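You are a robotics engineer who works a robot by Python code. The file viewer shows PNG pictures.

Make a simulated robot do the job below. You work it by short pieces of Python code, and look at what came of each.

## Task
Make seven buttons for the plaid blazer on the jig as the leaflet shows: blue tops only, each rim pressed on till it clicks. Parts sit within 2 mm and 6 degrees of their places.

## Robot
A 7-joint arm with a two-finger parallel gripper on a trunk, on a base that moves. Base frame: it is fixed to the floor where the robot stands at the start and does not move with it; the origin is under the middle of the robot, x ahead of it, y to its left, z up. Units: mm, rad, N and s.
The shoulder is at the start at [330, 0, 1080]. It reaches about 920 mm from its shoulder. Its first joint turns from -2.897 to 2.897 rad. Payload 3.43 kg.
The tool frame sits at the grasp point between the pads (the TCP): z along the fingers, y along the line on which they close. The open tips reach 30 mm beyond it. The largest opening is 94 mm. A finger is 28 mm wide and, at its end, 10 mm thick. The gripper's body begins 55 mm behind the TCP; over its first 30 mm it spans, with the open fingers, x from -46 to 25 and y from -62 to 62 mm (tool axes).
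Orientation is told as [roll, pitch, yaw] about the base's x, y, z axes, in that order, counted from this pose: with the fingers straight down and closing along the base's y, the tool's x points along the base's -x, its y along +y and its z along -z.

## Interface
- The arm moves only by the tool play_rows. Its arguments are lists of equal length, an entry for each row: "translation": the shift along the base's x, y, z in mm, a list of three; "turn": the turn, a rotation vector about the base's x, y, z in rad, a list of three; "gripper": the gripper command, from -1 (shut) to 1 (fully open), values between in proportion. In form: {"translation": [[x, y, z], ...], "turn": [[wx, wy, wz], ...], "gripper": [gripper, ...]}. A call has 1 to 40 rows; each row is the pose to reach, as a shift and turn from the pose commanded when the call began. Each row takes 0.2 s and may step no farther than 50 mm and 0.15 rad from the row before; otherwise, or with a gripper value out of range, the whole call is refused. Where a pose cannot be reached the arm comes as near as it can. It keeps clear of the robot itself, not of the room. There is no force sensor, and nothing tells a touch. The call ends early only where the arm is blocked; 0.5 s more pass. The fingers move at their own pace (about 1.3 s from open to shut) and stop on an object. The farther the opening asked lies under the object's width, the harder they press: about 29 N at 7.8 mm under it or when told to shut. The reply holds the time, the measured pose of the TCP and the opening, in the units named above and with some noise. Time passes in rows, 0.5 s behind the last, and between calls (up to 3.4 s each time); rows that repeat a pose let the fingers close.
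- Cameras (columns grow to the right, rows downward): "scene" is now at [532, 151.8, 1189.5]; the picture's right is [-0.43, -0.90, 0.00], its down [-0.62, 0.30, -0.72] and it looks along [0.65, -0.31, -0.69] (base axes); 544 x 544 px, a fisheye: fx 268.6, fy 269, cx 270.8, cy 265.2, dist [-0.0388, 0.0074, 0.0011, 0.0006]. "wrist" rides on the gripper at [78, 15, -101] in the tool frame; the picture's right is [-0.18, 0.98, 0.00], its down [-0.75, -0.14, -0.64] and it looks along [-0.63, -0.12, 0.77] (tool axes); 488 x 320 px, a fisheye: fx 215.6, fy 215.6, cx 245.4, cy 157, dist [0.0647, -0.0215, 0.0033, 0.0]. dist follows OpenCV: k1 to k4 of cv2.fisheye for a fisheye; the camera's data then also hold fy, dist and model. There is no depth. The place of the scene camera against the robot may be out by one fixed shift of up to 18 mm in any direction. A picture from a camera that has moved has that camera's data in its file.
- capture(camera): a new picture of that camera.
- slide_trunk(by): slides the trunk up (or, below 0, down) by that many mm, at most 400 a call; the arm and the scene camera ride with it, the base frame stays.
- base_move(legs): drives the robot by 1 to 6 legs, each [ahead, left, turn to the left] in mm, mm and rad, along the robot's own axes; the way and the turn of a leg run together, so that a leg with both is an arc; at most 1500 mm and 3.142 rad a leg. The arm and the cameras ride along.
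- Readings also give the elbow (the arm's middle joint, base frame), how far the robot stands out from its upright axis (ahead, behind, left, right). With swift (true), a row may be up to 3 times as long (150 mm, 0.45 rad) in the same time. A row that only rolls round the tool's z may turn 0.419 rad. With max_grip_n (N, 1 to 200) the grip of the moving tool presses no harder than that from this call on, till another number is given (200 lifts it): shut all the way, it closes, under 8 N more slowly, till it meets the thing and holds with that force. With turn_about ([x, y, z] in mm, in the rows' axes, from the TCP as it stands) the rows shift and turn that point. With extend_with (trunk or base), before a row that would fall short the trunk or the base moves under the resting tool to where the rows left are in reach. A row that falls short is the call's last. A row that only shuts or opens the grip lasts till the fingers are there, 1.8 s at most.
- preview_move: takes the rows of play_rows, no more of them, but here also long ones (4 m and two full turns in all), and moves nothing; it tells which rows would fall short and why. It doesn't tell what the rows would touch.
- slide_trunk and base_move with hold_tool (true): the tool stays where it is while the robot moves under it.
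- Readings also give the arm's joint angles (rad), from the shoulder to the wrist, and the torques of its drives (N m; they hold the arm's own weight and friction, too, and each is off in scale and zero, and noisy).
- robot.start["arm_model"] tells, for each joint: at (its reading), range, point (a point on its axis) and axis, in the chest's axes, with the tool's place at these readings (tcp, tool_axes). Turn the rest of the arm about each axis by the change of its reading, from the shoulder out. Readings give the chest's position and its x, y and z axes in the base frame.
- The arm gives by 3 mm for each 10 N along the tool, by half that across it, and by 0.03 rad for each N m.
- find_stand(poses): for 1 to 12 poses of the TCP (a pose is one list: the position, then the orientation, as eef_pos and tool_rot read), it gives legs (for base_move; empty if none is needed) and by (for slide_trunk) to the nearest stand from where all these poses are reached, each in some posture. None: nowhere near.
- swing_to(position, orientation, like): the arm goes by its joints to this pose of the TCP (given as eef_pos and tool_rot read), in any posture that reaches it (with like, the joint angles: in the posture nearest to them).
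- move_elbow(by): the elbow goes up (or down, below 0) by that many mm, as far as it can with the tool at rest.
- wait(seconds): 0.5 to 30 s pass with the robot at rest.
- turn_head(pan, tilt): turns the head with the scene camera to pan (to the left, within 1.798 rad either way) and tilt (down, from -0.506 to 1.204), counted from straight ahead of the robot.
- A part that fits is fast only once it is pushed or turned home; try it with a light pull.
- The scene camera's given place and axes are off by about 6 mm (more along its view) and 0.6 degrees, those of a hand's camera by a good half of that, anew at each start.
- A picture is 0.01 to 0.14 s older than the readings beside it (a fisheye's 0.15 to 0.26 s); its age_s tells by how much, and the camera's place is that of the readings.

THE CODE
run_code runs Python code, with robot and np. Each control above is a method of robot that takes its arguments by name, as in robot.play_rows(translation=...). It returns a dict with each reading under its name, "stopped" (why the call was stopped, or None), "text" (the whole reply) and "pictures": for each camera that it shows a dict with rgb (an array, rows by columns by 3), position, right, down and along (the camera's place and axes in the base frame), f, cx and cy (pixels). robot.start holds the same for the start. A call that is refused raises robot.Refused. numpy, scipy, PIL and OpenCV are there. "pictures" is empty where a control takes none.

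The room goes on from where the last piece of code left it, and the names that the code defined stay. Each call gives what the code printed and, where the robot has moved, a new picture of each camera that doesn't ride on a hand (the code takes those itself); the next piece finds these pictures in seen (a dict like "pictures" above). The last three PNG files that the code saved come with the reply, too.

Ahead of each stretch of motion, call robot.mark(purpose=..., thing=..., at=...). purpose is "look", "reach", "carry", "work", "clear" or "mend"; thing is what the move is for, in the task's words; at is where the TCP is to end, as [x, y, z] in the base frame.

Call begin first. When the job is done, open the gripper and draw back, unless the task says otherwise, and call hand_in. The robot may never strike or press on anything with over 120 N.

Request:
begin()

```text
The code runs in /workdir/runs/start0.
time: 0.0
eef_pos: [423.3, -344.7, 1057.8]
tool_rot: [0.0, 0.002, 0.0]
gripper_width: 94.0
joint angles: [2.253, 1.583, -0.925, 2.339, 2.061, -2.011, 0.201]
joint torques: [0.68, 18.74, 11.61, -1.39, -0.79, -0.07, 0.14]
elbow: [120.4, -306.0, 1108.7]
trunk travel left (down, up): [-275.0, 335.0]
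robot x, y, heading: [1.3, 2.8, -0.002]
stands out: [556.0, 450.0, 290.0, 407.0]
chest position: [330.5, -2.0, 1080.0]
chest axes: [[1.0, 0.0, -0.0001], [0.0, 1.0, 0.0001], [0.0001, -0.0001, 1.0]]
head pan, tilt: [-0.447, 0.759]
at 0 s; pictures: scene
```

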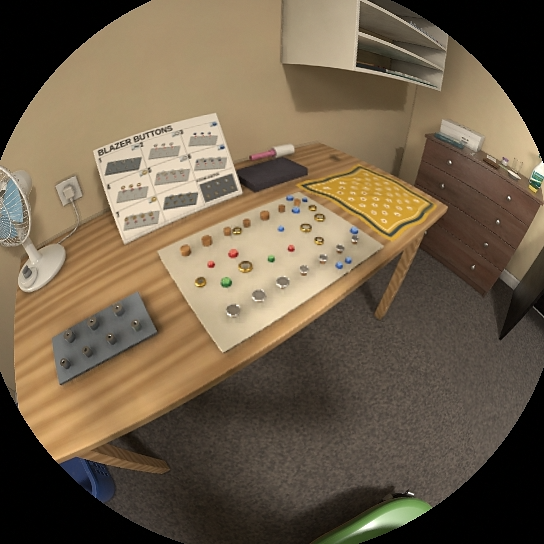

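```python
import cv2, json, os
from PIL import Image
print(robot.start.keys())
for k,v in robot.start.items():
    if k!='pictures': print(k, v)
print({k:{a:(b if a!='rgb' else b.shape) for a,b in v.items()} for k,v in robot.start['pictures'].items()})
s=robot.capture(camera='scene'); w=robot.capture(camera='wrist')
print(s['text']); print(w['text'])
S=s['pictures']['scene']; W=w['pictures']['wrist']
print({a:(b if a!='rgb' else b.shape) for a,b in W.items()})
def crop(P,x0,y0,x1,y1,k,name):
    im=P['rgb'] if isinstance(P,dict) else P
    c=cv2.resize(im[y0:y1,x0:x1],None,fx=k,fy=k,interpolation=cv2.INTER_CUBIC)
    Image.fromarray(c).save(name)
crop(S,85,105,250,250,6,'a.png')
crop(S,150,180,390,355,5,'b.png')
crop(W,0,0,488,320,2,'c.png')
print(os.listdir('.'))
```

```text
dict_keys(['stopped', 'text', 'time', 'eef_pos', 'tool_rot', 'gripper_width', 'joint angles', 'joint torques', 'elbow', 'trunk travel left (down, up)', 'robot x, y, heading', 'stands out', 'chest position', 'chest axes', 'head pan, tilt', 'pictures', 'arm_model'])
stopped None
text time: 0.0
eef_pos: [423.3, -344.7, 1057.8]
tool_rot: [0.0, 0.002, 0.0]
gripper_width: 94.0
joint angles: [2.253, 1.583, -0.925, 2.339, 2.061, -2.011, 0.201]
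joint torques: [0.68, 18.74, 11.61, -1.39, -0.79, -0.07, 0.14]
elbow: [120.4, -306.0, 1108.7]
trunk travel left (down, up): [-275.0, 335.0]
robot x, y, heading: [1.3, 2.8, -0.002]
stands out: [556.0, 450.0, 290.0, 407.0]
chest position: [330.5, -2.0, 1080.0]
chest axes: [[1.0, 0.0, -0.0001], [0.0, 1.0, 0.0001], [0.0001, -0.0001, 1.0]]
head pan, tilt: [-0.447, 0.759]
time 0.0
eef_pos [423.3, -344.7, 1057.8]
tool_rot [0.0, 0.002, 0.0]
gripper_width 94.0
joint angles [2.253, 1.583, -0.925, 2.339, 2.061, -2.011, 0.201]
joint torques [0.68, 18.74, 11.61, -1.39, -0.79, -0.07, 0.14]
elbow [120.4, -306.0, 1108.7]
trunk travel left (down, up) [-275.0, 335.0]
robot x, y, heading [1.3, 2.8, -0.002]
stands out [556.0, 450.0, 290.0, 407.0]
chest position [330.5, -2.0, 1080.0]
chest axes [[1.0, 0.0, -0.0001], [0.0, 1.0, 0.0001], [0.0001, -0.0001, 1.0]]
head pan, tilt [-0.447, 0.759]
arm_model {'at': [2.25305, 1.58214, -0.9252, 2.33804, 2.06071, -2.0101, 0.20019], 'range': [[-2.86234, 2.86234], [-1.15192, 2.16421], [-2.56563, 2.56563], [0.03491, 2.56563], [-2.86234, 2.86234], [-2.00713, 2.00713], [-3.00197, 3.00197]], 'point': [[-0.1, 0.1, 100.2], [-0.1, 0.1, 0.2], [-70.2, -86.3, 1.5], [-210.5, -306.6, 27.0], [-117.9, -321.5, 87.8], [93.4, -344.6, 182.9], [93.4, -344.6, 112.9]], 'axis': [[0.0001, -0.0001, -1.0], [-0.7762, 0.6305, -0.0001], [-0.6305, -0.7761, 0.0114], [-0.4614, 0.3865, 0.7986], [0.887, 0.1801, 0.4253], [0.1989, -0.98, 0.0], [0.0, 0.0, -1.0]], 'slides': [False, False, False, False, False, False, False], 'tcp': [93.4, -344.6, -22.1], 'tool_axes': [[-1.0, 0.0, 0.0], [0.0, 1.0, 0.0], [0.0, 0.0, -1.0]]}
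{'scene': {'position': array([ 532. ,  151.8, 1189.5]), 'right': array([-0.4319, -0.9019,  0.    ]), 'down': array([-0.6212,  0.2975, -0.725 ]), 'along': array([ 0.6539, -0.3131, -0.6888]), 'f': 268.6, 'cx': 270.8, 'cy': 265.2, 'fy': 269.0, 'dist': array([-0.0388,  0.0074,  0.0011,  0.0006]), 'model': 'fisheye', 'age_s': 0.233, 'rgb': (544, 544, 3)}, 'wrist': {'position': array([ 346.1, -329.2, 1158. ]), 'right': array([0.1849, 0.9828, 0.0017]), 'down': array([ 0.7533, -0.1428,  0.642 ]), 'along': array([ 0.6312, -0.1174, -0.7667]), 'f': 215.6, 'cx': 245.4, 'cy': 157.0, 'fy': 215.6, 'dist': array([ 0.0647, -0.0215,  0.0033,  0.    ]), 'model': 'fisheye', 'age_s': 0.192, 'rgb': (320, 488, 3)}}
taken
taken
{'position': array([ 346.1, -329.2, 1158. ]), 'right': array([0.1849, 0.9828, 0.0017]), 'down': array([ 0.7533, -0.1428,  0.642 ]), 'along': array([ 0.6312, -0.1174, -0.7667]), 'f': 215.6, 'cx': 245.4, 'cy': 157.0, 'fy': 215.6, 'dist': array([ 0.0647, -0.0215,  0.0033,  0.    ]), 'model': 'fisheye', 'age_s': 0.192, 'rgb': (320, 488, 3)}
['now.json', '.link', '.new', 'a.png', '.mark', 'c.png', '.shown', 'printed.txt', 'pics', 'b.png']
at 0 s; pictures: a.png, b.png, c.png
```

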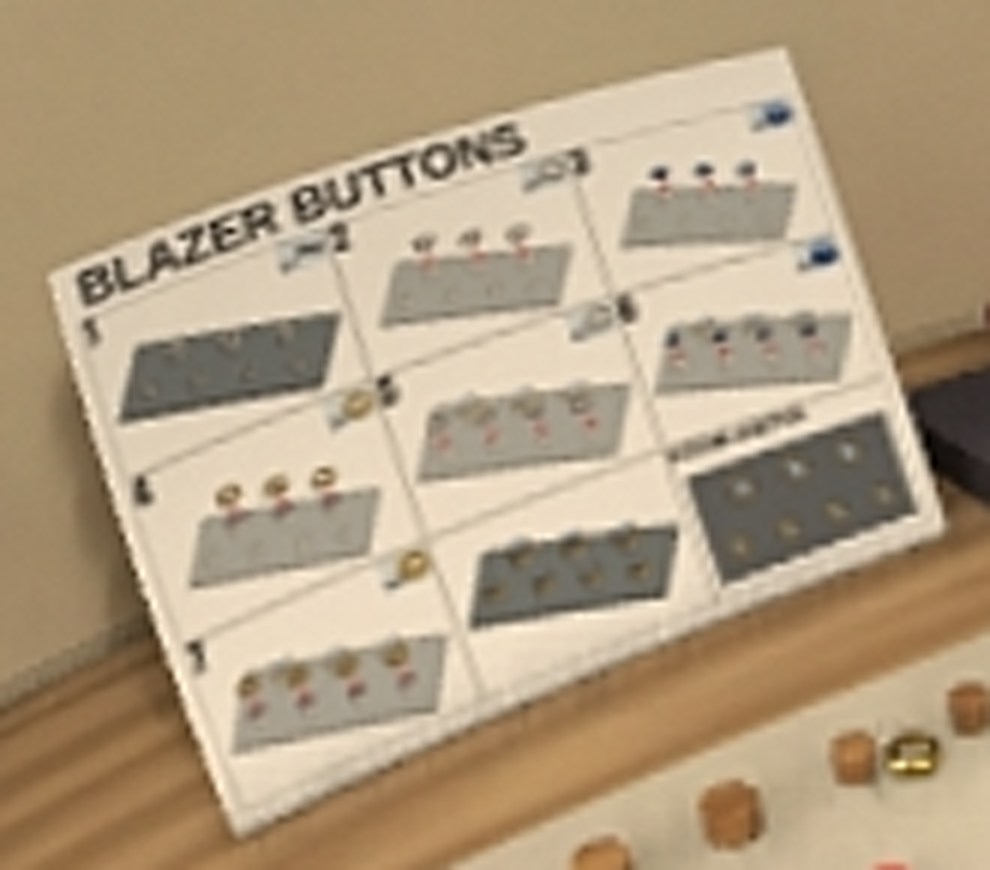

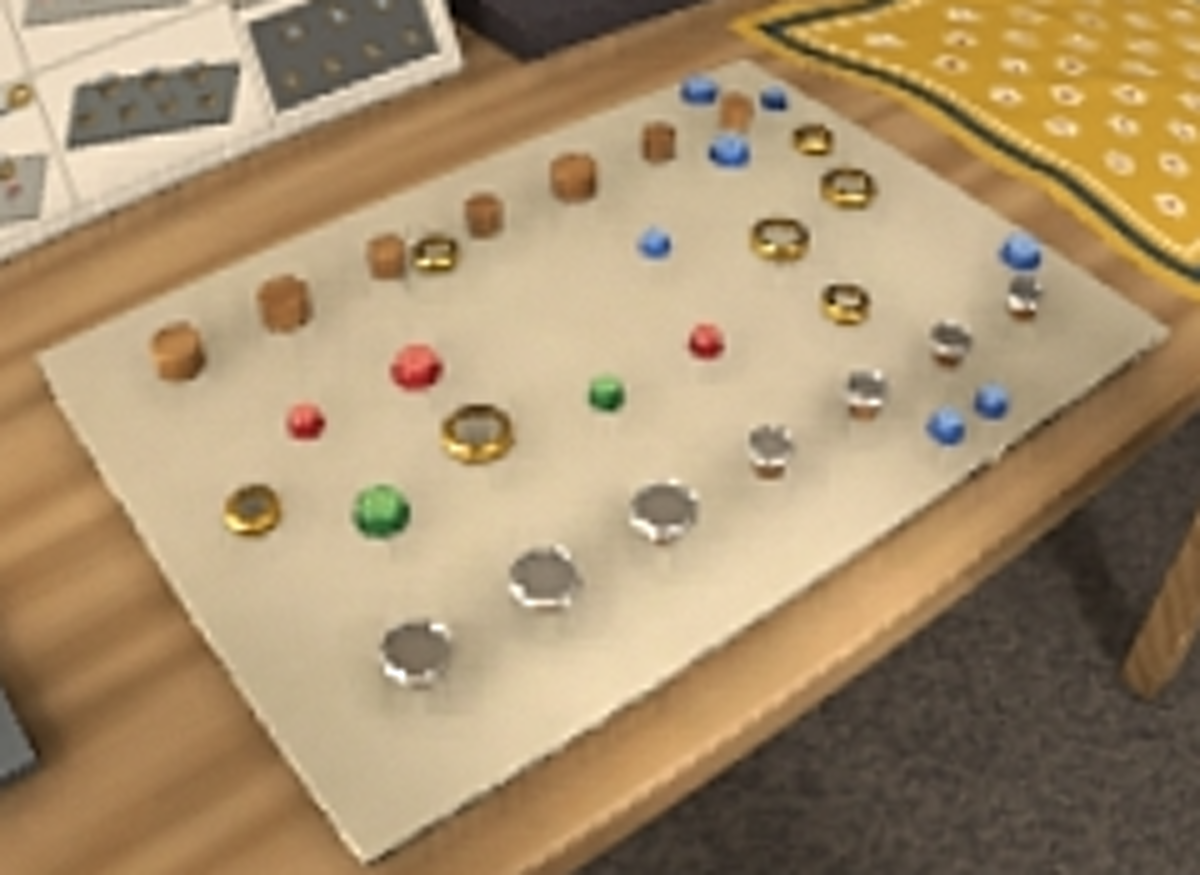

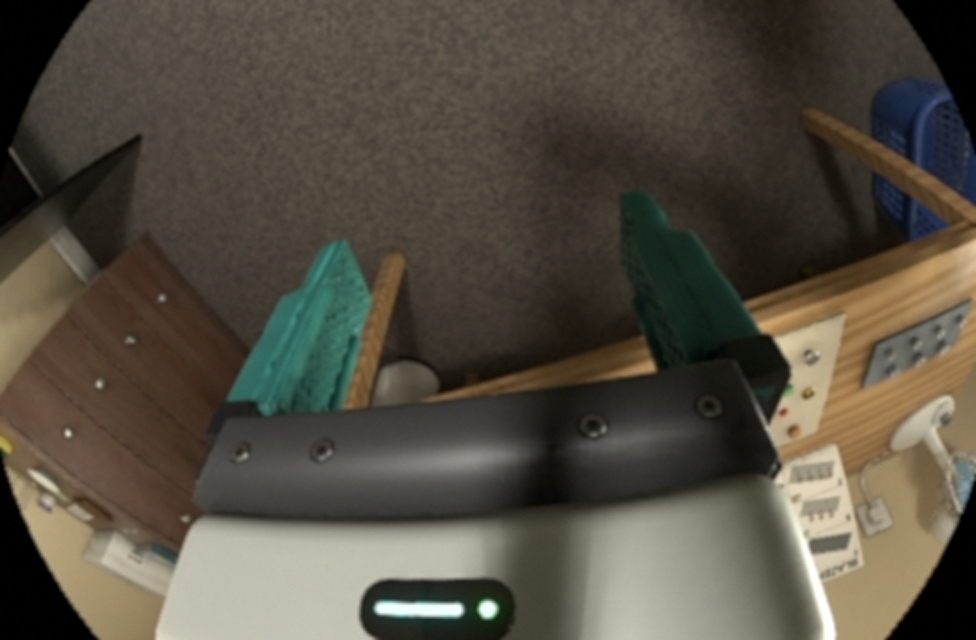

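```python
from scipy.spatial.transform import Rotation as Rot
from scipy.optimize import least_squares
def cap(cam,n=6):
    Ps=[]
    for i in range(n):
        r=robot.capture(camera=cam); Ps.append(r['pictures'][cam])
    P=dict(Ps[-1]); P['rgbf']=np.mean([p['rgb'].astype(np.float32) for p in Ps],0); P['rgb']=np.clip(P['rgbf']+.5,0,255).astype(np.uint8)
    for k in ['position','right','down','along']:
        P[k]=np.mean([p[k] for p in Ps],0)
    P['poss']=np.array([p['position'] for p in Ps])
    P['r']={k:v for k,v in r.items() if k!='pictures'}
    return P
def Rc(P):
    M=np.array([P['right'],P['down'],P['along']]).T
    u,s,vt=np.linalg.svd(M); return u@vt
def proj(P,X):
    X=np.atleast_2d(np.array(X,float)); c=(X-P['position'])@Rc(P)
    r=np.hypot(c[:,0],c[:,1]); th=np.arctan2(r,c[:,2]); k=P['dist']
    td=th*(1+k[0]*th**2+k[1]*th**4+k[2]*th**6+k[3]*th**8); s=td/np.maximum(r,1e-9)
    return np.stack([P['cx']+P['f']*c[:,0]*s,P['cy']+P['fy']*c[:,1]*s],1)
def ray(P,uv):
    uv=np.atleast_2d(np.array(uv,float)); x=(uv[:,0]-P['cx'])/P['f']; y=(uv[:,1]-P['cy'])/P['fy']; td=np.hypot(x,y); k=P['dist']; th=td.copy()
    for i in range(12):
        f=th*(1+k[0]*th**2+k[1]*th**4+k[2]*th**6+k[3]*th**8)-td; d=1+3*k[0]*th**2+5*k[1]*th**4+7*k[2]*th**6+9*k[3]*th**8; th-=f/d
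    s=np.sin(th)/np.maximum(td,1e-9)
    return np.stack([x*s,y*s,np.cos(th)],1)@Rc(P).T
def hit(P,uv,z):
    d=ray(P,uv); t=(z-P['position'][2])/d[:,2]; return P['position']+d*t[:,None]
def tri(obs):
    A=np.zeros((3,3));b=np.zeros(3)
    for P,uv in obs:
        d=ray(P,uv)[0]; M=np.eye(3)-np.outer(d,d); A+=M; b+=M@P['position']
    X=np.linalg.solve(A,b)
    return X,[np.round(proj(P,X)[0]-uv,1) for P,uv in obs]
def crop(P,x0,y0,x1,y1,k,name=None,grid=0):
    im=P['rgb'] if isinstance(P,dict) else P
    c=cv2.resize(im[y0:y1,x0:x1],None,fx=k,fy=k,interpolation=cv2.INTER_CUBIC).copy()
    if grid:
        for x in range((x0//grid+1)*grid,x1,grid):
            X=int((x-x0+.5)*k); cv2.line(c,(X,0),(X,8),(0,255,255),1); cv2.putText(c,str(x),(X-12,20),0,.4,(0,255,255),1)
        for y in range((y0//grid+1)*grid,y1,grid):
            Y=int((y-y0+.5)*k); cv2.line(c,(0,Y),(8,Y),(0,255,255),1); cv2.putText(c,str(y),(10,Y+4),0,.4,(0,255,255),1)
    if name: Image.fromarray(c).save(name)
    return c
S0=cap('scene',10); W0=cap('wrist',10)
print(S0['poss'],W0['poss'])
crop(S0,40,280,170,395,8,'a.png',10)
crop(W0,370,130,488,300,6,'c.png',10)
crop(S0,85,105,250,250,7,'b.png')
for a,b in [((223,351),(422,157)),((157,333),(432,193.5)),((61,385),(485,150)),((233,310),(405.5,178)),((124,244),(418,222.5))]:
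    print(tri([(S0,a),(W0,b)]))
```

```text
[[ 532.   151.8 1189.5]
 [ 532.   151.8 1189.5]
 [ 532.   151.8 1189.5]
 [ 532.   151.8 1189.5]
 [ 532.   151.8 1189.5]
 [ 532.   151.8 1189.5]
 [ 532.   151.8 1189.5]
 [ 532.   151.8 1189.5]
 [ 532.   151.8 1189.5]
 [ 532.   151.8 1189.5]] [[ 346.1 -329.2 1158. ]
 [ 346.1 -329.2 1158. ]
 [ 346.1 -329.2 1158. ]
 [ 346.1 -329.2 1158. ]
 [ 346.1 -329.2 1158. ]
 [ 346.1 -329.2 1158. ]
 [ 346.1 -329.2 1158. ]
 [ 346.1 -329.2 1158. ]
 [ 346.1 -329.2 1158. ]
 [ 346.1 -329.2 1158. ]]
(array([775.18852289, 131.49488986, 757.74064981]), [array([0. , 0.3]), array([-0. ,  0.2])])
(array([881.15787519, 223.07316698, 789.32328348]), [array([  3.1, -19.1]), array([  4.3, -10.4])])
(array([807.74412293, 492.36442258, 758.10115472]), [array([ 0. , -0.1]), array([ 0. , -0.1])])
(array([844.51926018,  83.83290517, 770.30769794]), [array([0. , 1.2]), array([-0.1,  0.7])])
(array([1192.81283704,  300.15616594,  765.09226232]), [array([0. , 0.6]), array([-0. ,  0.4])])
at 0 s; pictures: a.png, c.png, b.png
```

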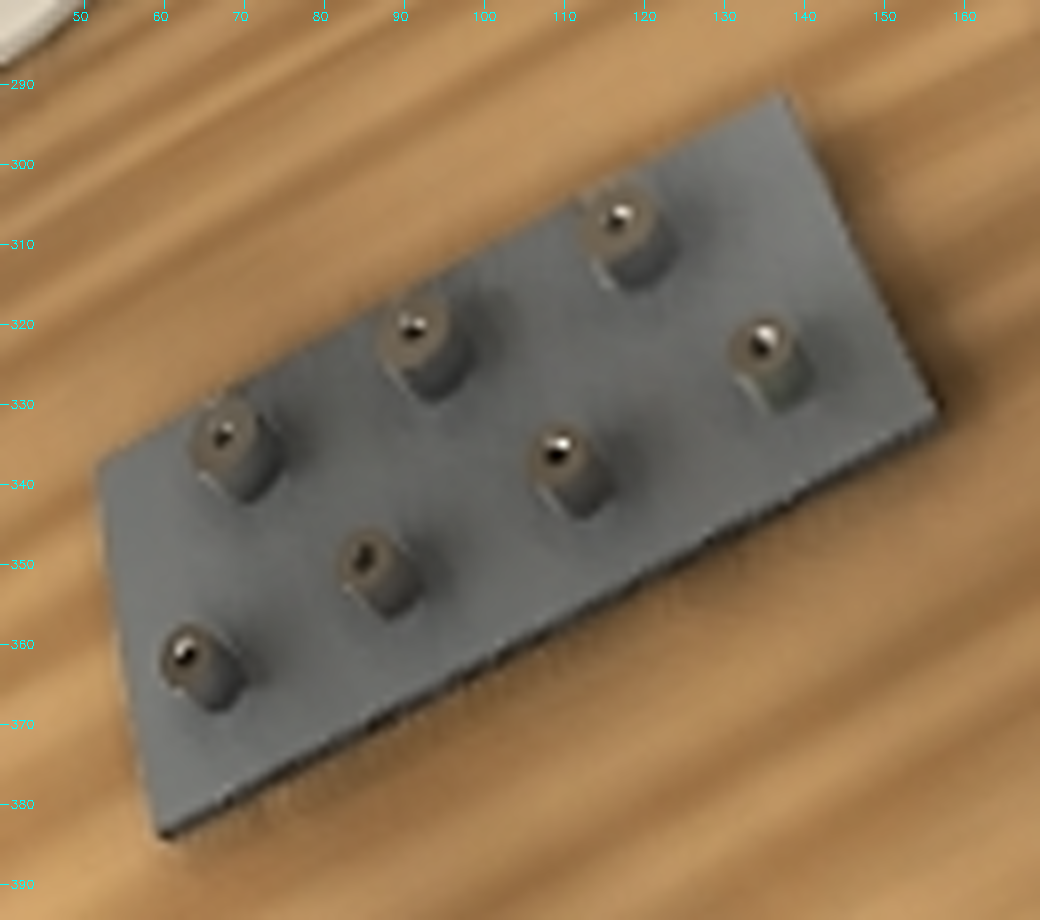

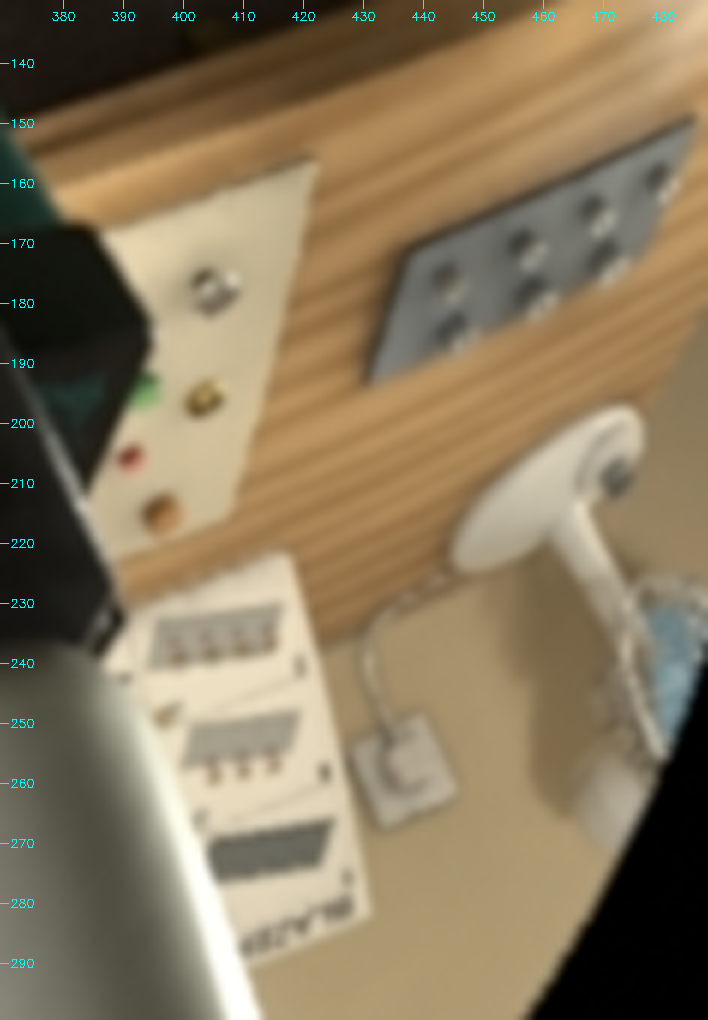

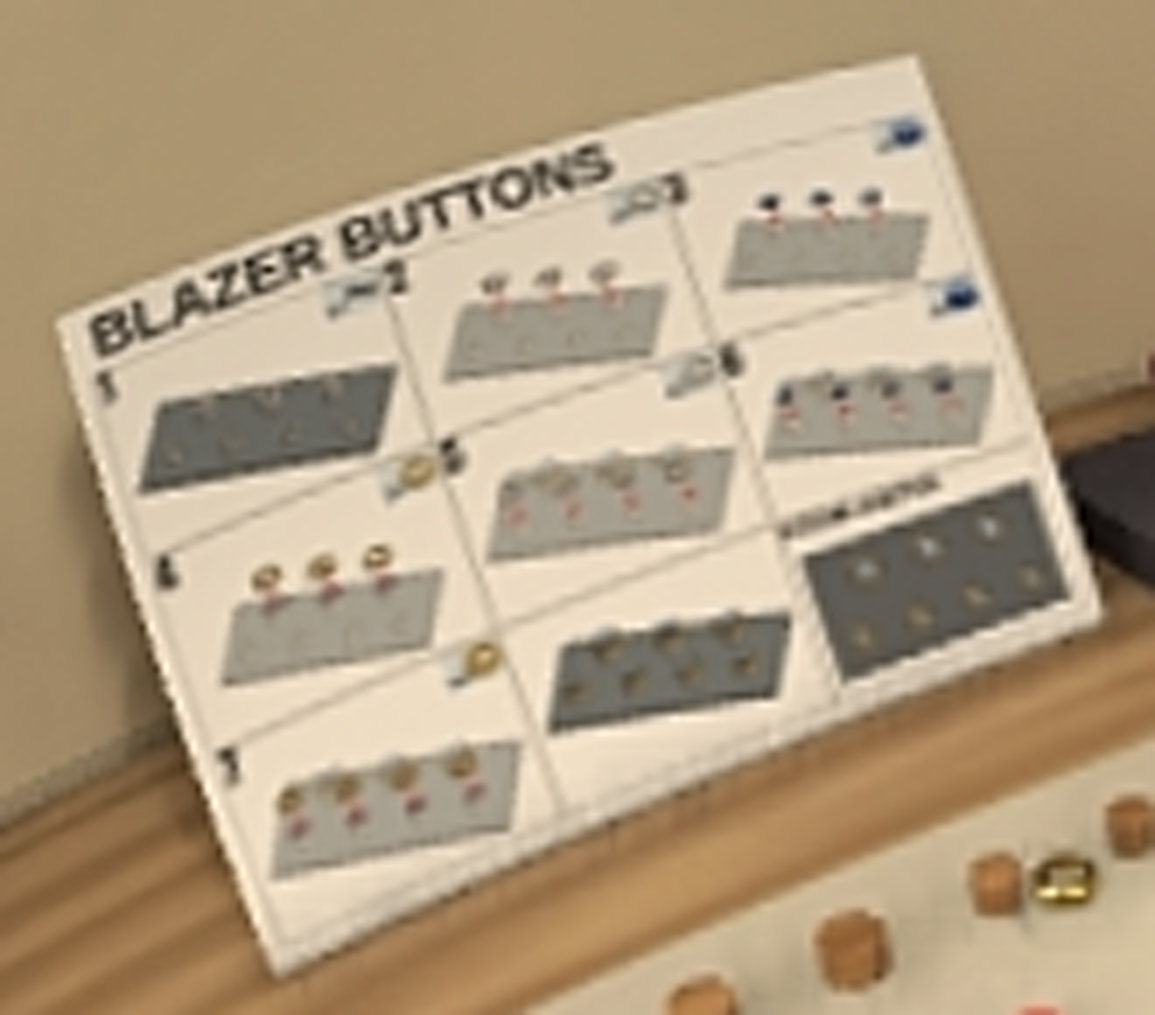

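```python
def ortho(P,x0,x1,y0,y1,z,k,name=None,grid=50,gain=1.0):
    # picture up = +x, left = +y
    xs=np.arange(x1,x0,-1/k); ys=np.arange(y1,y0,-1/k)
    Y,X=np.meshgrid(ys,xs); pts=np.stack([X.ravel(),Y.ravel(),np.full(X.size,z)],1)
    uv=proj(P,pts).reshape(X.shape+(2,)).astype(np.float32)
    src=P.get('rgbf',P['rgb'].astype(np.float32))
    o=np.clip(cv2.remap(src,uv[...,0],uv[...,1],cv2.INTER_CUBIC)*gain,0,255).astype(np.uint8)
    if grid:
        for x in np.arange(np.ceil(x0/grid)*grid,x1,grid):
            v=int((x1-x)*k); cv2.line(o,(0,v),(10,v),(0,255,255),1); cv2.putText(o,'%d'%x,(12,v+4),0,.4,(0,255,255),1)
        for y in np.arange(np.ceil(y0/grid)*grid,y1,grid):
            u=int((y1-y)*k); cv2.line(o,(u,0),(u,10),(0,255,255),1); cv2.putText(o,'%d'%y,(u-12,22),0,.4,(0,255,255),1)
    if name: Image.fromarray(o).save(name)
    return o
ortho(S0,650,1400,-800,750,758,0.9,'a.png')
ortho(S0,740,1160,-420,520,762,1.6,'b.png');
```

```text
at 0 s; pictures: a.png, b.png
```

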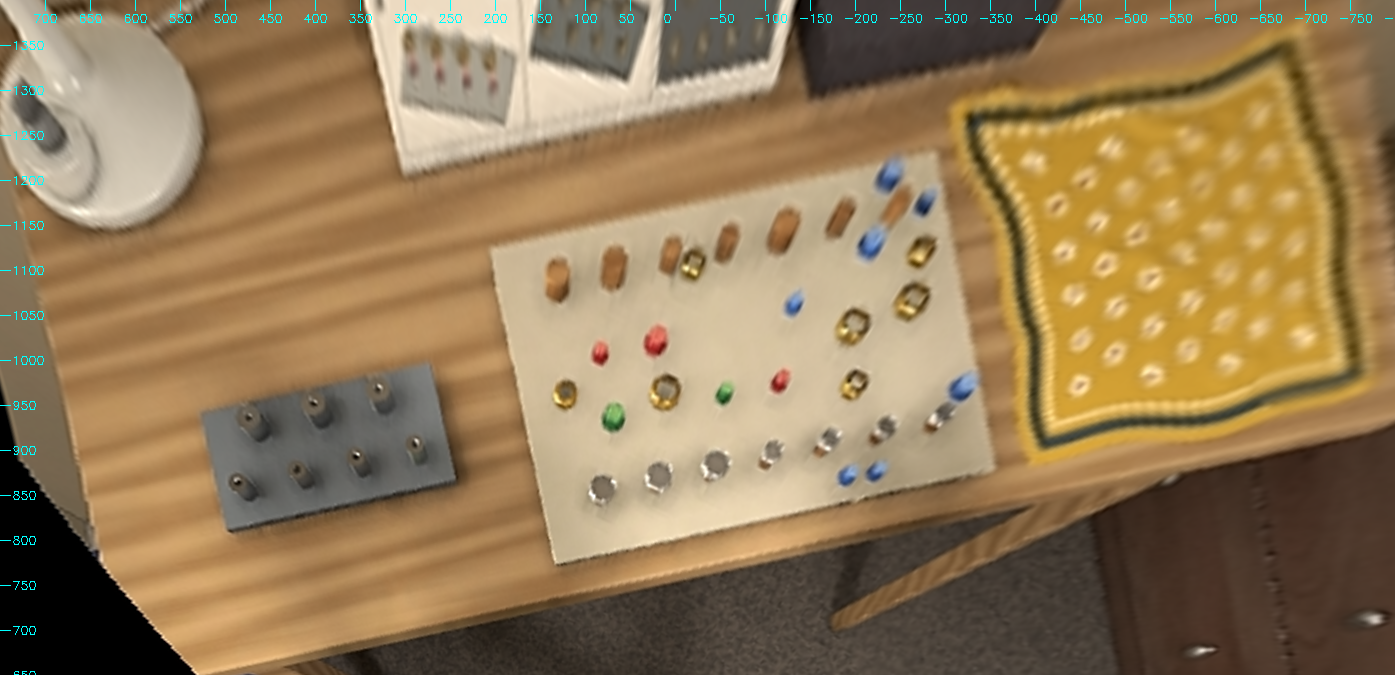

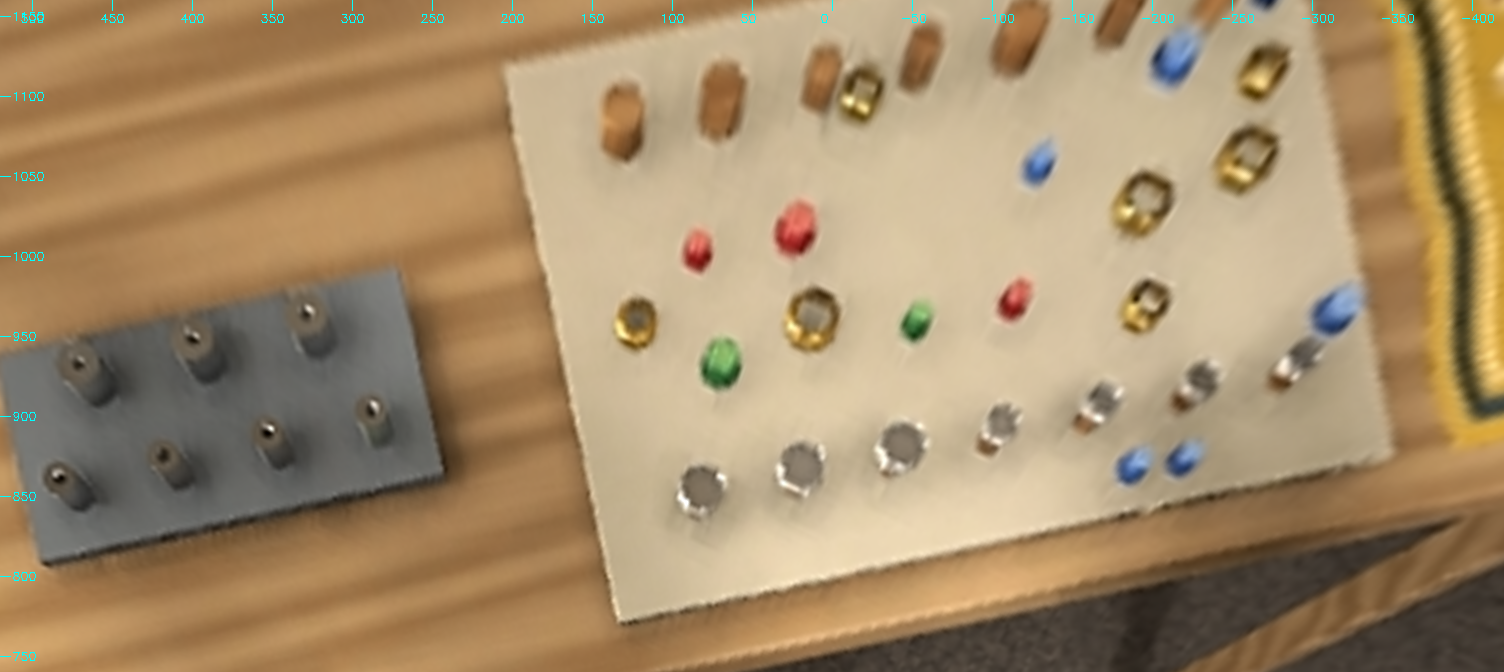

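```python
c=hit(S0,[(223,351),(383.5,246),(299,192),(158,251)],758); print(c)
for a,b in [(0,1),(3,2)]:
    d=c[a]-c[b]; print(np.degrees(np.arctan2(-d[0],d[1])),np.linalg.norm(d))
TH=np.radians(11.8)
def uv(p): return np.array([p[0]*np.cos(TH)+p[1]*np.sin(TH),-p[0]*np.sin(TH)+p[1]*np.cos(TH)])
pts=[(1195,-235),(965,-315),(1170,-275),(870,-190),(850,80),(958,122),(850,478),(925,465),(960,325),(880,-42)]
print([uv(p).round() for p in pts]); print('edge',uv(hit(S0,[(245,362)],758)[0]))
for u0,v0 in [(230,-130),(270,-130),(300,-130)]:
  for yaw in [-1.2,0,1.2]:
    poses=[[uv(p)[0]-u0,uv(p)[1]-v0,790,0,0,yaw] for p in pts]
    r=robot.find_stand(poses=poses); print(u0,v0,yaw,r['text'])
```

```text
[[ 775.560156    131.33189899  758.        ]
 [ 877.44790128 -353.90812425  758.        ]
 [1227.44091823 -288.19485595  758.        ]
 [1120.64470034  202.63011089  758.        ]]
11.85834744025105 495.8215332139368
12.275377955999696 502.3092476062401
[array([1122., -474.]), array([ 880., -506.]), array([1089., -508.]), array([ 813., -364.]), array([848., -96.]), array([963., -76.]), array([930., 294.]), array([1001.,  266.]), array([1006.,  122.]), array([ 853., -221.])]
edge [744.17788328 -50.11889963]
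230 -130 -1.2 legs: [[150.0, 0.0, 0.0]]
by: 100.0
230 -130 0 legs: [[150.0, 0.0, 0.0]]
by: 100.0
230 -130 1.2 legs: [[150.0, 0.0, 0.0]]
by: 100.0
270 -130 -1.2 legs: [[75.0, 0.0, 0.0]]
by: 100.0
270 -130 0 legs: [[75.0, 0.0, 0.0]]
by: 100.0
270 -130 1.2 legs: [[75.0, 0.0, 0.0]]
by: 100.0
300 -130 -1.2 legs: [[75.0, 0.0, 0.0]]
by: 100.0
300 -130 0 legs: [[75.0, 0.0, 0.0]]
by: 100.0
300 -130 1.2 legs: [[75.0, 0.0, 0.0]]
by: 100.0
at 0 s; pictures: scene
```

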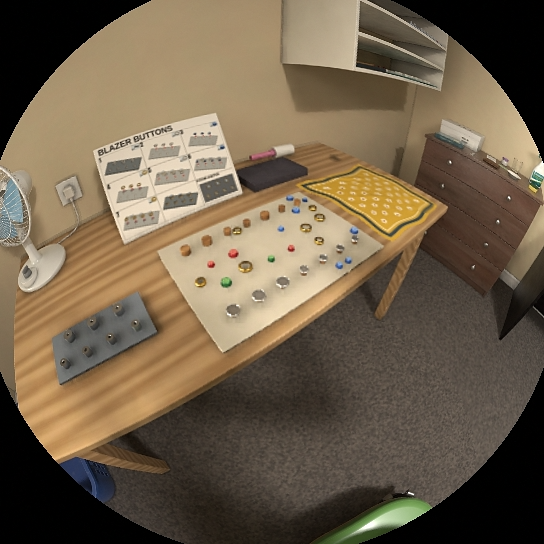

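```python
AM=robot.start['arm_model']; q0=np.array(AM['at']); PT=np.array(AM['point']); AX=np.array(AM['axis']); AX/=np.linalg.norm(AX,axis=1)[:,None]; RG=np.array(AM['range'])
def fk(q,full=False):
    R=np.eye(3); t=np.zeros(3); ps=[];axs=[]
    for i in range(7):
        ps.append(R@PT[i]+t); axs.append(R@AX[i])
        Ri=Rot.from_rotvec(AX[i]*(q[i]-q0[i])).as_matrix(); ti=PT[i]-Ri@PT[i]
        t=R@ti+t; R=R@Ri
    p=R@np.array(AM['tcp'])+t; Rt=R@np.array(AM['tool_axes']).T
    return (p,Rt,np.array(ps),np.array(axs)) if full else (p,Rt)
R0=np.diag([-1.,1,-1])
def Rtool(rpy): return Rot.from_euler('xyz',rpy).as_matrix()@R0
print(np.linalg.norm(PT[3]-PT[1]),np.linalg.norm(PT[5]-PT[3]))
def ik(p,R,qs,wq=0.3):
    def f(q):
        a,b=fk(q); return np.r_[a-p,200*Rot.from_matrix(b@R.T).as_rotvec(),wq*(q-qs)]
    r=least_squares(f,np.clip(qs,RG[:,0]+1e-3,RG[:,1]-1e-3),bounds=(RG[:,0],RG[:,1])); return r.x,np.linalg.norm(r.fun[:6])
for u0,v0,h in [(270,-130,1080),(330,-130,1080),(330,-130,1180)]:
    print(u0,v0,h)
    for p in pts:
        t=np.array([uv(p)[0]-u0-330,uv(p)[1]-v0,790-h]); q,e=ik(t,Rtool([0,0,0]),np.array([1.0,1.2,-0.9,1.3,1.5,-1.5,0]))
        print(t.round(),q.round(2),round(e,1),fk(q,1)[2][3].round(), robot.find_stand(poses=[[t[0]+330,t[1],t[2]+1080,0,0,0]])['text'].replace('\n',' '))
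```

```text
372.8958165493413 343.66265435743816
270 -130 1080
[ 522. -344. -290.] [ 1.12  1.19 -1.3   1.37  1.14 -1.74  0.16] 0.0 [ 183. -299. -127.] legs: [[75.0, 0.0, 0.0]] by: 0.0
[ 280. -376. -290.] [ 1.83  1.09 -1.48  2.08  1.18 -1.88  0.16] 0.0 [ -50. -328. -170.] legs: [] by: 0.0
[ 489. -378. -290.] [ 1.22  1.19 -1.3   1.41  1.14 -1.75  0.1 ] 0.0 [ 154. -314. -130.] legs: [[75.0, 0.0, 0.0]] by: 0.0
[ 213. -234. -290.] [ 2.02  0.98 -1.67  2.57  1.16 -2.01  0.49] 4.3 [-100. -292. -209.] legs: [] by: 0.0
[ 248.   34. -290.] [ 1.07  1.   -1.71  2.57  1.32 -2.01  1.52] 50.6 [ 181. -255. -203.] legs: [] by: 0.0
[ 363.   54. -290.] [ 0.95  0.97 -1.58  2.43  1.14 -2.01  1.38] 0.0 [ 208. -227. -210.] legs: [] by: 0.0
[ 330.  424. -290.] [-0.19  1.03 -1.29  1.8   1.07 -1.93  1.81] 0.0 [ 311.   95. -183.] legs: [] by: 0.0
[ 401.  396. -290.] [-0.11  1.07 -1.28  1.68  1.08 -1.88  1.64] 0.0 [ 325.   71. -168.] legs: [] by: 0.0
[ 406.  252. -290.] [ 0.29  0.96 -1.35  2.04  1.07 -2.    1.56] 0.0 [ 305.  -53. -207.] legs: [] by: 0.0
[ 253.  -91. -290.] [ 1.55  1.   -1.7   2.57  1.28 -2.01  1.02] 38.1 [  44. -309. -204.] legs: [] by: 0.0
330 -130 1080
[ 462. -344. -290.] [ 1.3   1.13 -1.33  1.63  1.14 -1.81  0.22] 0.0 [ 125. -318. -149.] legs: [] by: -100.0
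[ 220. -376. -290.] [ 2.02  1.11 -1.55  2.2   1.2  -1.85  0.12] 0.0 [-109. -316. -164.] legs: [] by: 0.0
[ 429. -378. -290.] [ 1.4   1.13 -1.34  1.65  1.14 -1.82  0.15] 0.0 [  95. -328. -149.] legs: [] by: 0.0
[ 153. -234. -290.] [ 2.19  1.   -1.69  2.57  1.25 -2.01  0.36] 30.6 [-150. -273. -205.] legs: [] by: 0.0
[ 188.   34. -290.] [ 1.06  1.01 -1.76  2.57  1.44 -2.01  1.6 ] 90.6 [ 184. -253. -203.] legs: [] by: 100.0
[ 303.   54. -290.] [ 1.02  0.99 -1.68  2.57  1.18 -2.01  1.5 ] 10.7 [ 193. -241. -208.] legs: [] by: 0.0
[ 270.  424. -290.] [-0.21  0.97 -1.31  1.94  1.06 -1.99  1.96] 0.0 [ 297.  102. -201.] legs: [] by: 0.0
[ 341.  396. -290.] [-0.11  1.01 -1.3   1.86  1.07 -1.95  1.79] 0.0 [ 313.   70. -190.] legs: [] by: 0.0
[ 346.  252. -290.] [ 0.34  0.96 -1.45  2.22  1.11 -2.01  1.74] 0.0 [ 301.  -66. -209.] legs: [] by: 0.0
[ 193.  -91. -290.] [ 1.67  1.01 -1.74  2.57  1.4  -2.01  0.97] 76.1 [   6. -313. -202.] legs: [] by: 0.0
330 -130 1180
[ 462. -344. -390.] [ 1.29  1.01 -1.42  1.5   1.   -1.66  0.14] 0.0 [ 122. -294. -194.] legs: [[0.0, -75.0, 0.0]] by: 0.0
[ 220. -376. -390.] [ 2.05  1.08 -1.81  2.08  1.04 -1.62  0.08] 0.0 [-116. -304. -181.] legs: [] by: 0.0
[ 429. -378. -390.] [ 1.39  1.01 -1.44  1.52  1.   -1.66  0.07] 0.0 [  94. -304. -193.] legs: [[0.0, -75.0, 0.0]] by: 0.0
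[ 153. -234. -390.] [ 2.22  1.23 -2.21  2.53  0.86 -1.52  0.45] 0.0 [-183. -291. -145.] legs: [] by: 0.0
[ 188.   34. -390.] [ 1.78  0.63 -2.57  2.57  0.37 -2.01  1.04] 35.7 [ -19. -192. -319.] legs: [] by: 0.0
[ 303.   54. -390.] [ 1.21  0.77 -2.01  2.44  0.74 -1.94  1.25] 0.0 [ 118. -220. -277.] legs: [] by: 0.0
[ 270.  424. -390.] [-0.22  0.76 -1.34  1.8   0.78 -1.89  1.78] 0.0 [ 247.   92. -264.] legs: [] by: 0.0
[ 341.  396. -390.] [-0.11  0.81 -1.34  1.72  0.82 -1.84  1.63] 0.0 [ 269.   67. -249.] legs: [] by: 0.0
[ 346.  252. -390.] [ 0.37  0.63 -1.49  2.06  0.7  -2.01  1.45] 0.0 [ 219.  -45. -298.] legs: [] by: 0.0
[ 193.  -91. -390.] [ 2.21  0.67 -2.4   2.57  0.5  -2.01  0.53] 24.6 [-104. -183. -308.] legs: [] by: 0.0
at 0 s; pictures: scene
```

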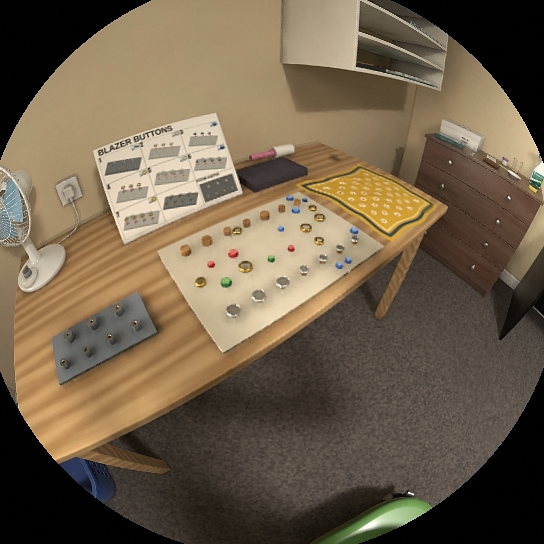

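```python
cur=np.array(robot.start['eef_pos'])
def prev(u0,v0,h,seq,z=790,yaw=0):
    T=[];Tn=[]
    for p,zz in seq:
        t=np.array([uv(p)[0]-u0,uv(p)[1]-v0,zz-h+1080]); T.append((t-cur).tolist()); Tn.append([0,0,yaw])
    try:
        r=robot.preview_move(translation=T,turn=Tn,gripper=[1]*len(T)); return r
    except robot.Refused as e: return {'text':str(e)}
seq=[((850,80),860),((850,80),790),((850,80),860),((925,465),860),((925,465),800),((925,465),860),((1195,-235),860),((1195,-235),780),((1170,-275),780),((870,-190),860),((870,-190),780),((850,478),860),((850,478),800)]
for u0,v0,h in [(200,-170,1130),(230,-170,1180),(230,-170,1130),(270,-170,1180),(270,-170,1230)]:
    r=prev(u0,v0,h,seq); print(u0,v0,h,r['text'])
print(r.keys())
```

```text
200 -170 1130 would fall short: row 1, 2, 3, 4, 5, 6, 7 (row 1: joint 4 at its end (1 is at the shoulder); short by 440.0 mm and 0.0 rad; another posture of the arm reaches the last pose; with extend_with the robot looks for a place from which the rows are in reach)
230 -170 1180 would fall short: row 1, 2, 3, 4, 5, 6, 7 (row 1: joint 4 at its end (1 is at the shoulder); short by 461.0 mm and 0.0 rad; another posture of the arm reaches the last pose; with extend_with the robot looks for a place from which the rows are in reach)
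230 -170 1130 would fall short: row 1, 2, 3, 4, 5, 6, 7, 10, 12 (row 1: joint 4 at its end (1 is at the shoulder); short by 434.0 mm and 0.0 rad; another posture of the arm reaches the last pose; with extend_with the robot looks for a place from which the rows are in reach)
270 -170 1180 would fall short: row 1, 2, 3, 4, 5, 6, 7, 10, 12 (row 1: joint 4 at its end (1 is at the shoulder); short by 452.0 mm and 0.0 rad; another posture of the arm reaches the last pose; with extend_with the robot looks for a place from which the rows are in reach)
270 -170 1230 would fall short: row 1, 2, 3, 4, 5, 6, 7 (row 1: joint 4 at its end (1 is at the shoulder); short by 482.0 mm and 0.0 rad; another posture of the arm reaches the last pose; with extend_with the robot looks for a place from which the rows are in reach)
dict_keys(['stopped', 'text', 'would fall short', 'pictures'])
at 0 s; pictures: scene
```

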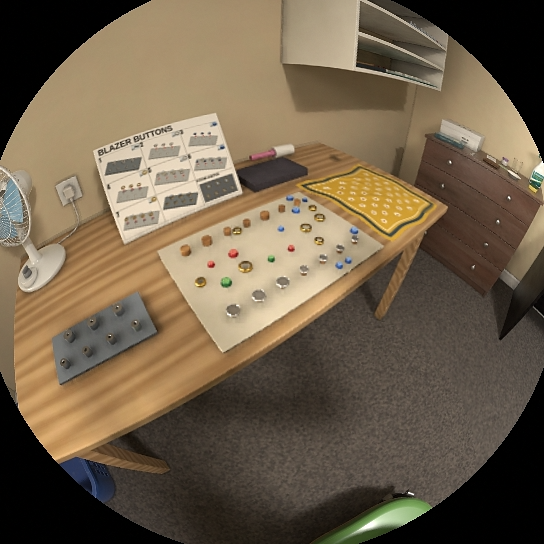

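```python
def prev(u0,v0,h,seq,yaw=0):
    T=[(np.array([680,-300,950-h+1080])-cur).tolist()];Tn=[[0,0,yaw]]
    for p,zz in seq:
        t=np.array([uv(p)[0]-u0,uv(p)[1]-v0,zz-h+1080]); T.append((t-cur).tolist()); Tn.append([0,0,yaw])
    try:
        r=robot.preview_move(translation=T,turn=Tn,gripper=[1]*len(T)); return r
    except robot.Refused as e: return {'text':str(e)}
seq=[((850,80),860),((850,80),790),((850,80),860),((925,465),860),((925,465),800),((925,465),860),((1195,-235),860),((1195,-235),780),((1170,-275),780),((870,-190),860),((870,-190),780),((950,100),860),((850,478),860),((850,478),800)]
for u0 in [140,170,200,230]:
  for h in [1080,1130,1180]:
    r=prev(u0,-170,h,seq); print(u0,h,r['text'][:170])
```

```text
140 1080 would fall short: row 8, 9 (row 8: the arm is stretched; short by 4.0 mm and 0.0 rad; another posture of the arm reaches the last pose; with extend_with the robot looks f
140 1130 would fall short: row 8, 9, 10 (row 8: the arm is stretched; short by 10.0 mm and 0.0 rad; another posture of the arm reaches the last pose; with extend_with the robot lo
140 1180 would fall short: row 8, 9, 10 (row 8: the arm is stretched; short by 21.0 mm and 0.0 rad; another posture of the arm reaches the last pose; with extend_with the robot lo
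170 1080 every row is in reach
170 1130 every row is in reach
170 1180 would fall short: row 9 (row 9: the arm is stretched; short by 5.0 mm and 0.0 rad; another posture of the arm reaches the last pose; with extend_with the robot looks for 
200 1080 would fall short: row 2, 3, 4, 5 (row 2: joint 4 at its end (1 is at the shoulder); short by 145.0 mm and 0.0 rad; another posture of the arm reaches the last pose; with 
200 1130 would fall short: row 2 (row 2: joint 4, 6 at its end (1 is at the shoulder); short by 133.0 mm and 0.0 rad; another posture of the arm reaches the last pose; with extend
200 1180 every row is in reach
230 1080 would fall short: row 2, 3, 4, 5, 6, 7, 8, 11, 12, 13 (row 2: joint 4 at its end (1 is at the shoulder); short by 192.0 mm and 0.0 rad; another posture of the arm reaches
230 1130 would fall short: row 2, 3, 4, 5, 11 (row 2: joint 4 at its end (1 is at the shoulder); short by 193.0 mm and 0.0 rad; another posture of the arm reaches the last pose; w
230 1180 would fall short: row 2, 3, 4 (row 2: joint 4, 6 at its end (1 is at the shoulder); short by 159.0 mm and 0.0 rad; another posture of the arm reaches the last pose; with
at 0 s; pictures: scene
```

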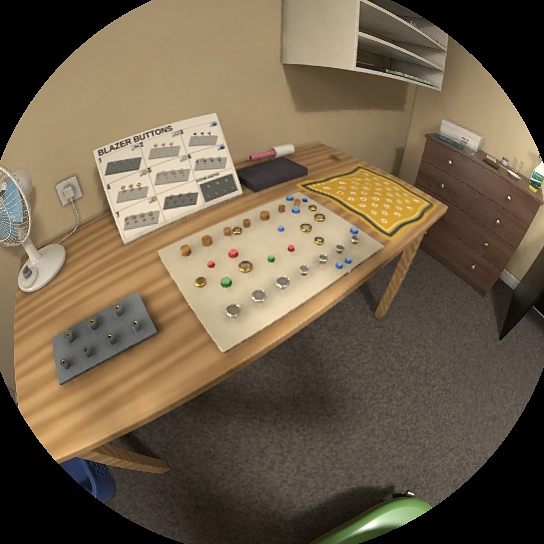

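```python
robot.mark(purpose='reach',thing='stand before the mat and the jig',at=[693,-391,1108])
r=robot.base_move(legs=[[193,-161,0.206]]); print(r['text'])
r=robot.slide_trunk(by=50); 
r=robot.turn_head(pan=-0.1,tilt=0.75); print(r['text'])
S1=cap('scene',12)
print(S1['position'])
```

```text
time: 2.0
eef_pos: [693.4, -388.9, 1057.6]
tool_rot: [0.0, 0.0, 0.207]
gripper_width: 94.0
joint angles: [2.253, 1.583, -0.925, 2.337, 2.061, -2.011, 0.201]
joint torques: [0.17, 18.32, 11.41, -1.27, -0.82, -0.14, 0.13]
elbow: [387.0, -417.4, 1105.7]
trunk travel left (down, up): [-275.0, 335.0]
robot x, y, heading: [208.6, -142.7, 0.211]
stands out: [557.0, 450.0, 338.0, 407.0]
chest position: [530.6, -71.5, 1079.4]
chest axes: [[0.9786, 0.2057, -0.0002], [-0.2057, 0.9786, 0.0002], [0.0002, -0.0001, 1.0]]
head pan, tilt: [-0.447, 0.759]
time: 4.5
eef_pos: [693.0, -390.2, 1108.1]
tool_rot: [0.0, 0.0, 0.206]
gripper_width: 94.0
joint angles: [2.251, 1.59, -0.922, 2.33, 2.066, -2.011, 0.199]
joint torques: [0.19, 18.8, 11.9, -1.46, -0.77, -0.14, 0.14]
elbow: [386.1, -413.1, 1157.6]
trunk travel left (down, up): [-325.0, 285.0]
robot x, y, heading: [210.3, -140.6, 0.208]
stands out: [549.0, 450.0, 338.0, 407.0]
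chest position: [530.1, -71.6, 1128.3]
chest axes: [[0.9787, 0.2051, -0.0001], [-0.2051, 0.9787, 0.0001], [0.0001, -0.0001, 1.0]]
head pan, tilt: [-0.099, 0.749]
[ 699.5  153.  1237.7]
at 4 s; pictures: scene
```

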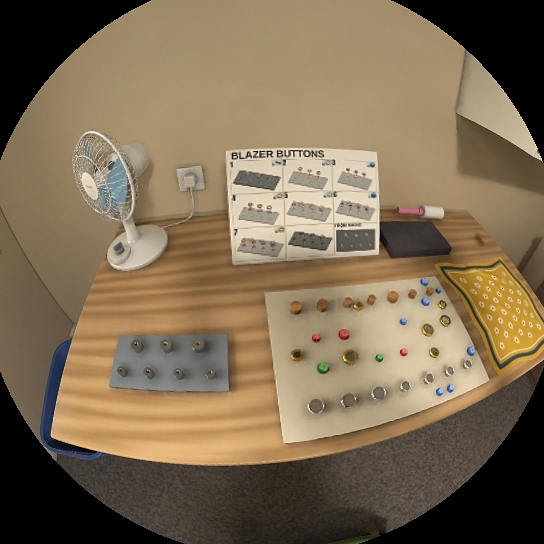

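```python
crop(S1,222,145,386,268,8,'a.png')
crop(S1,260,270,495,445,6,'b.png',10)
crop(S1,105,325,235,397,10,'c.png',10);
```

```text
at 4 s; pictures: a.png, b.png, c.png
```

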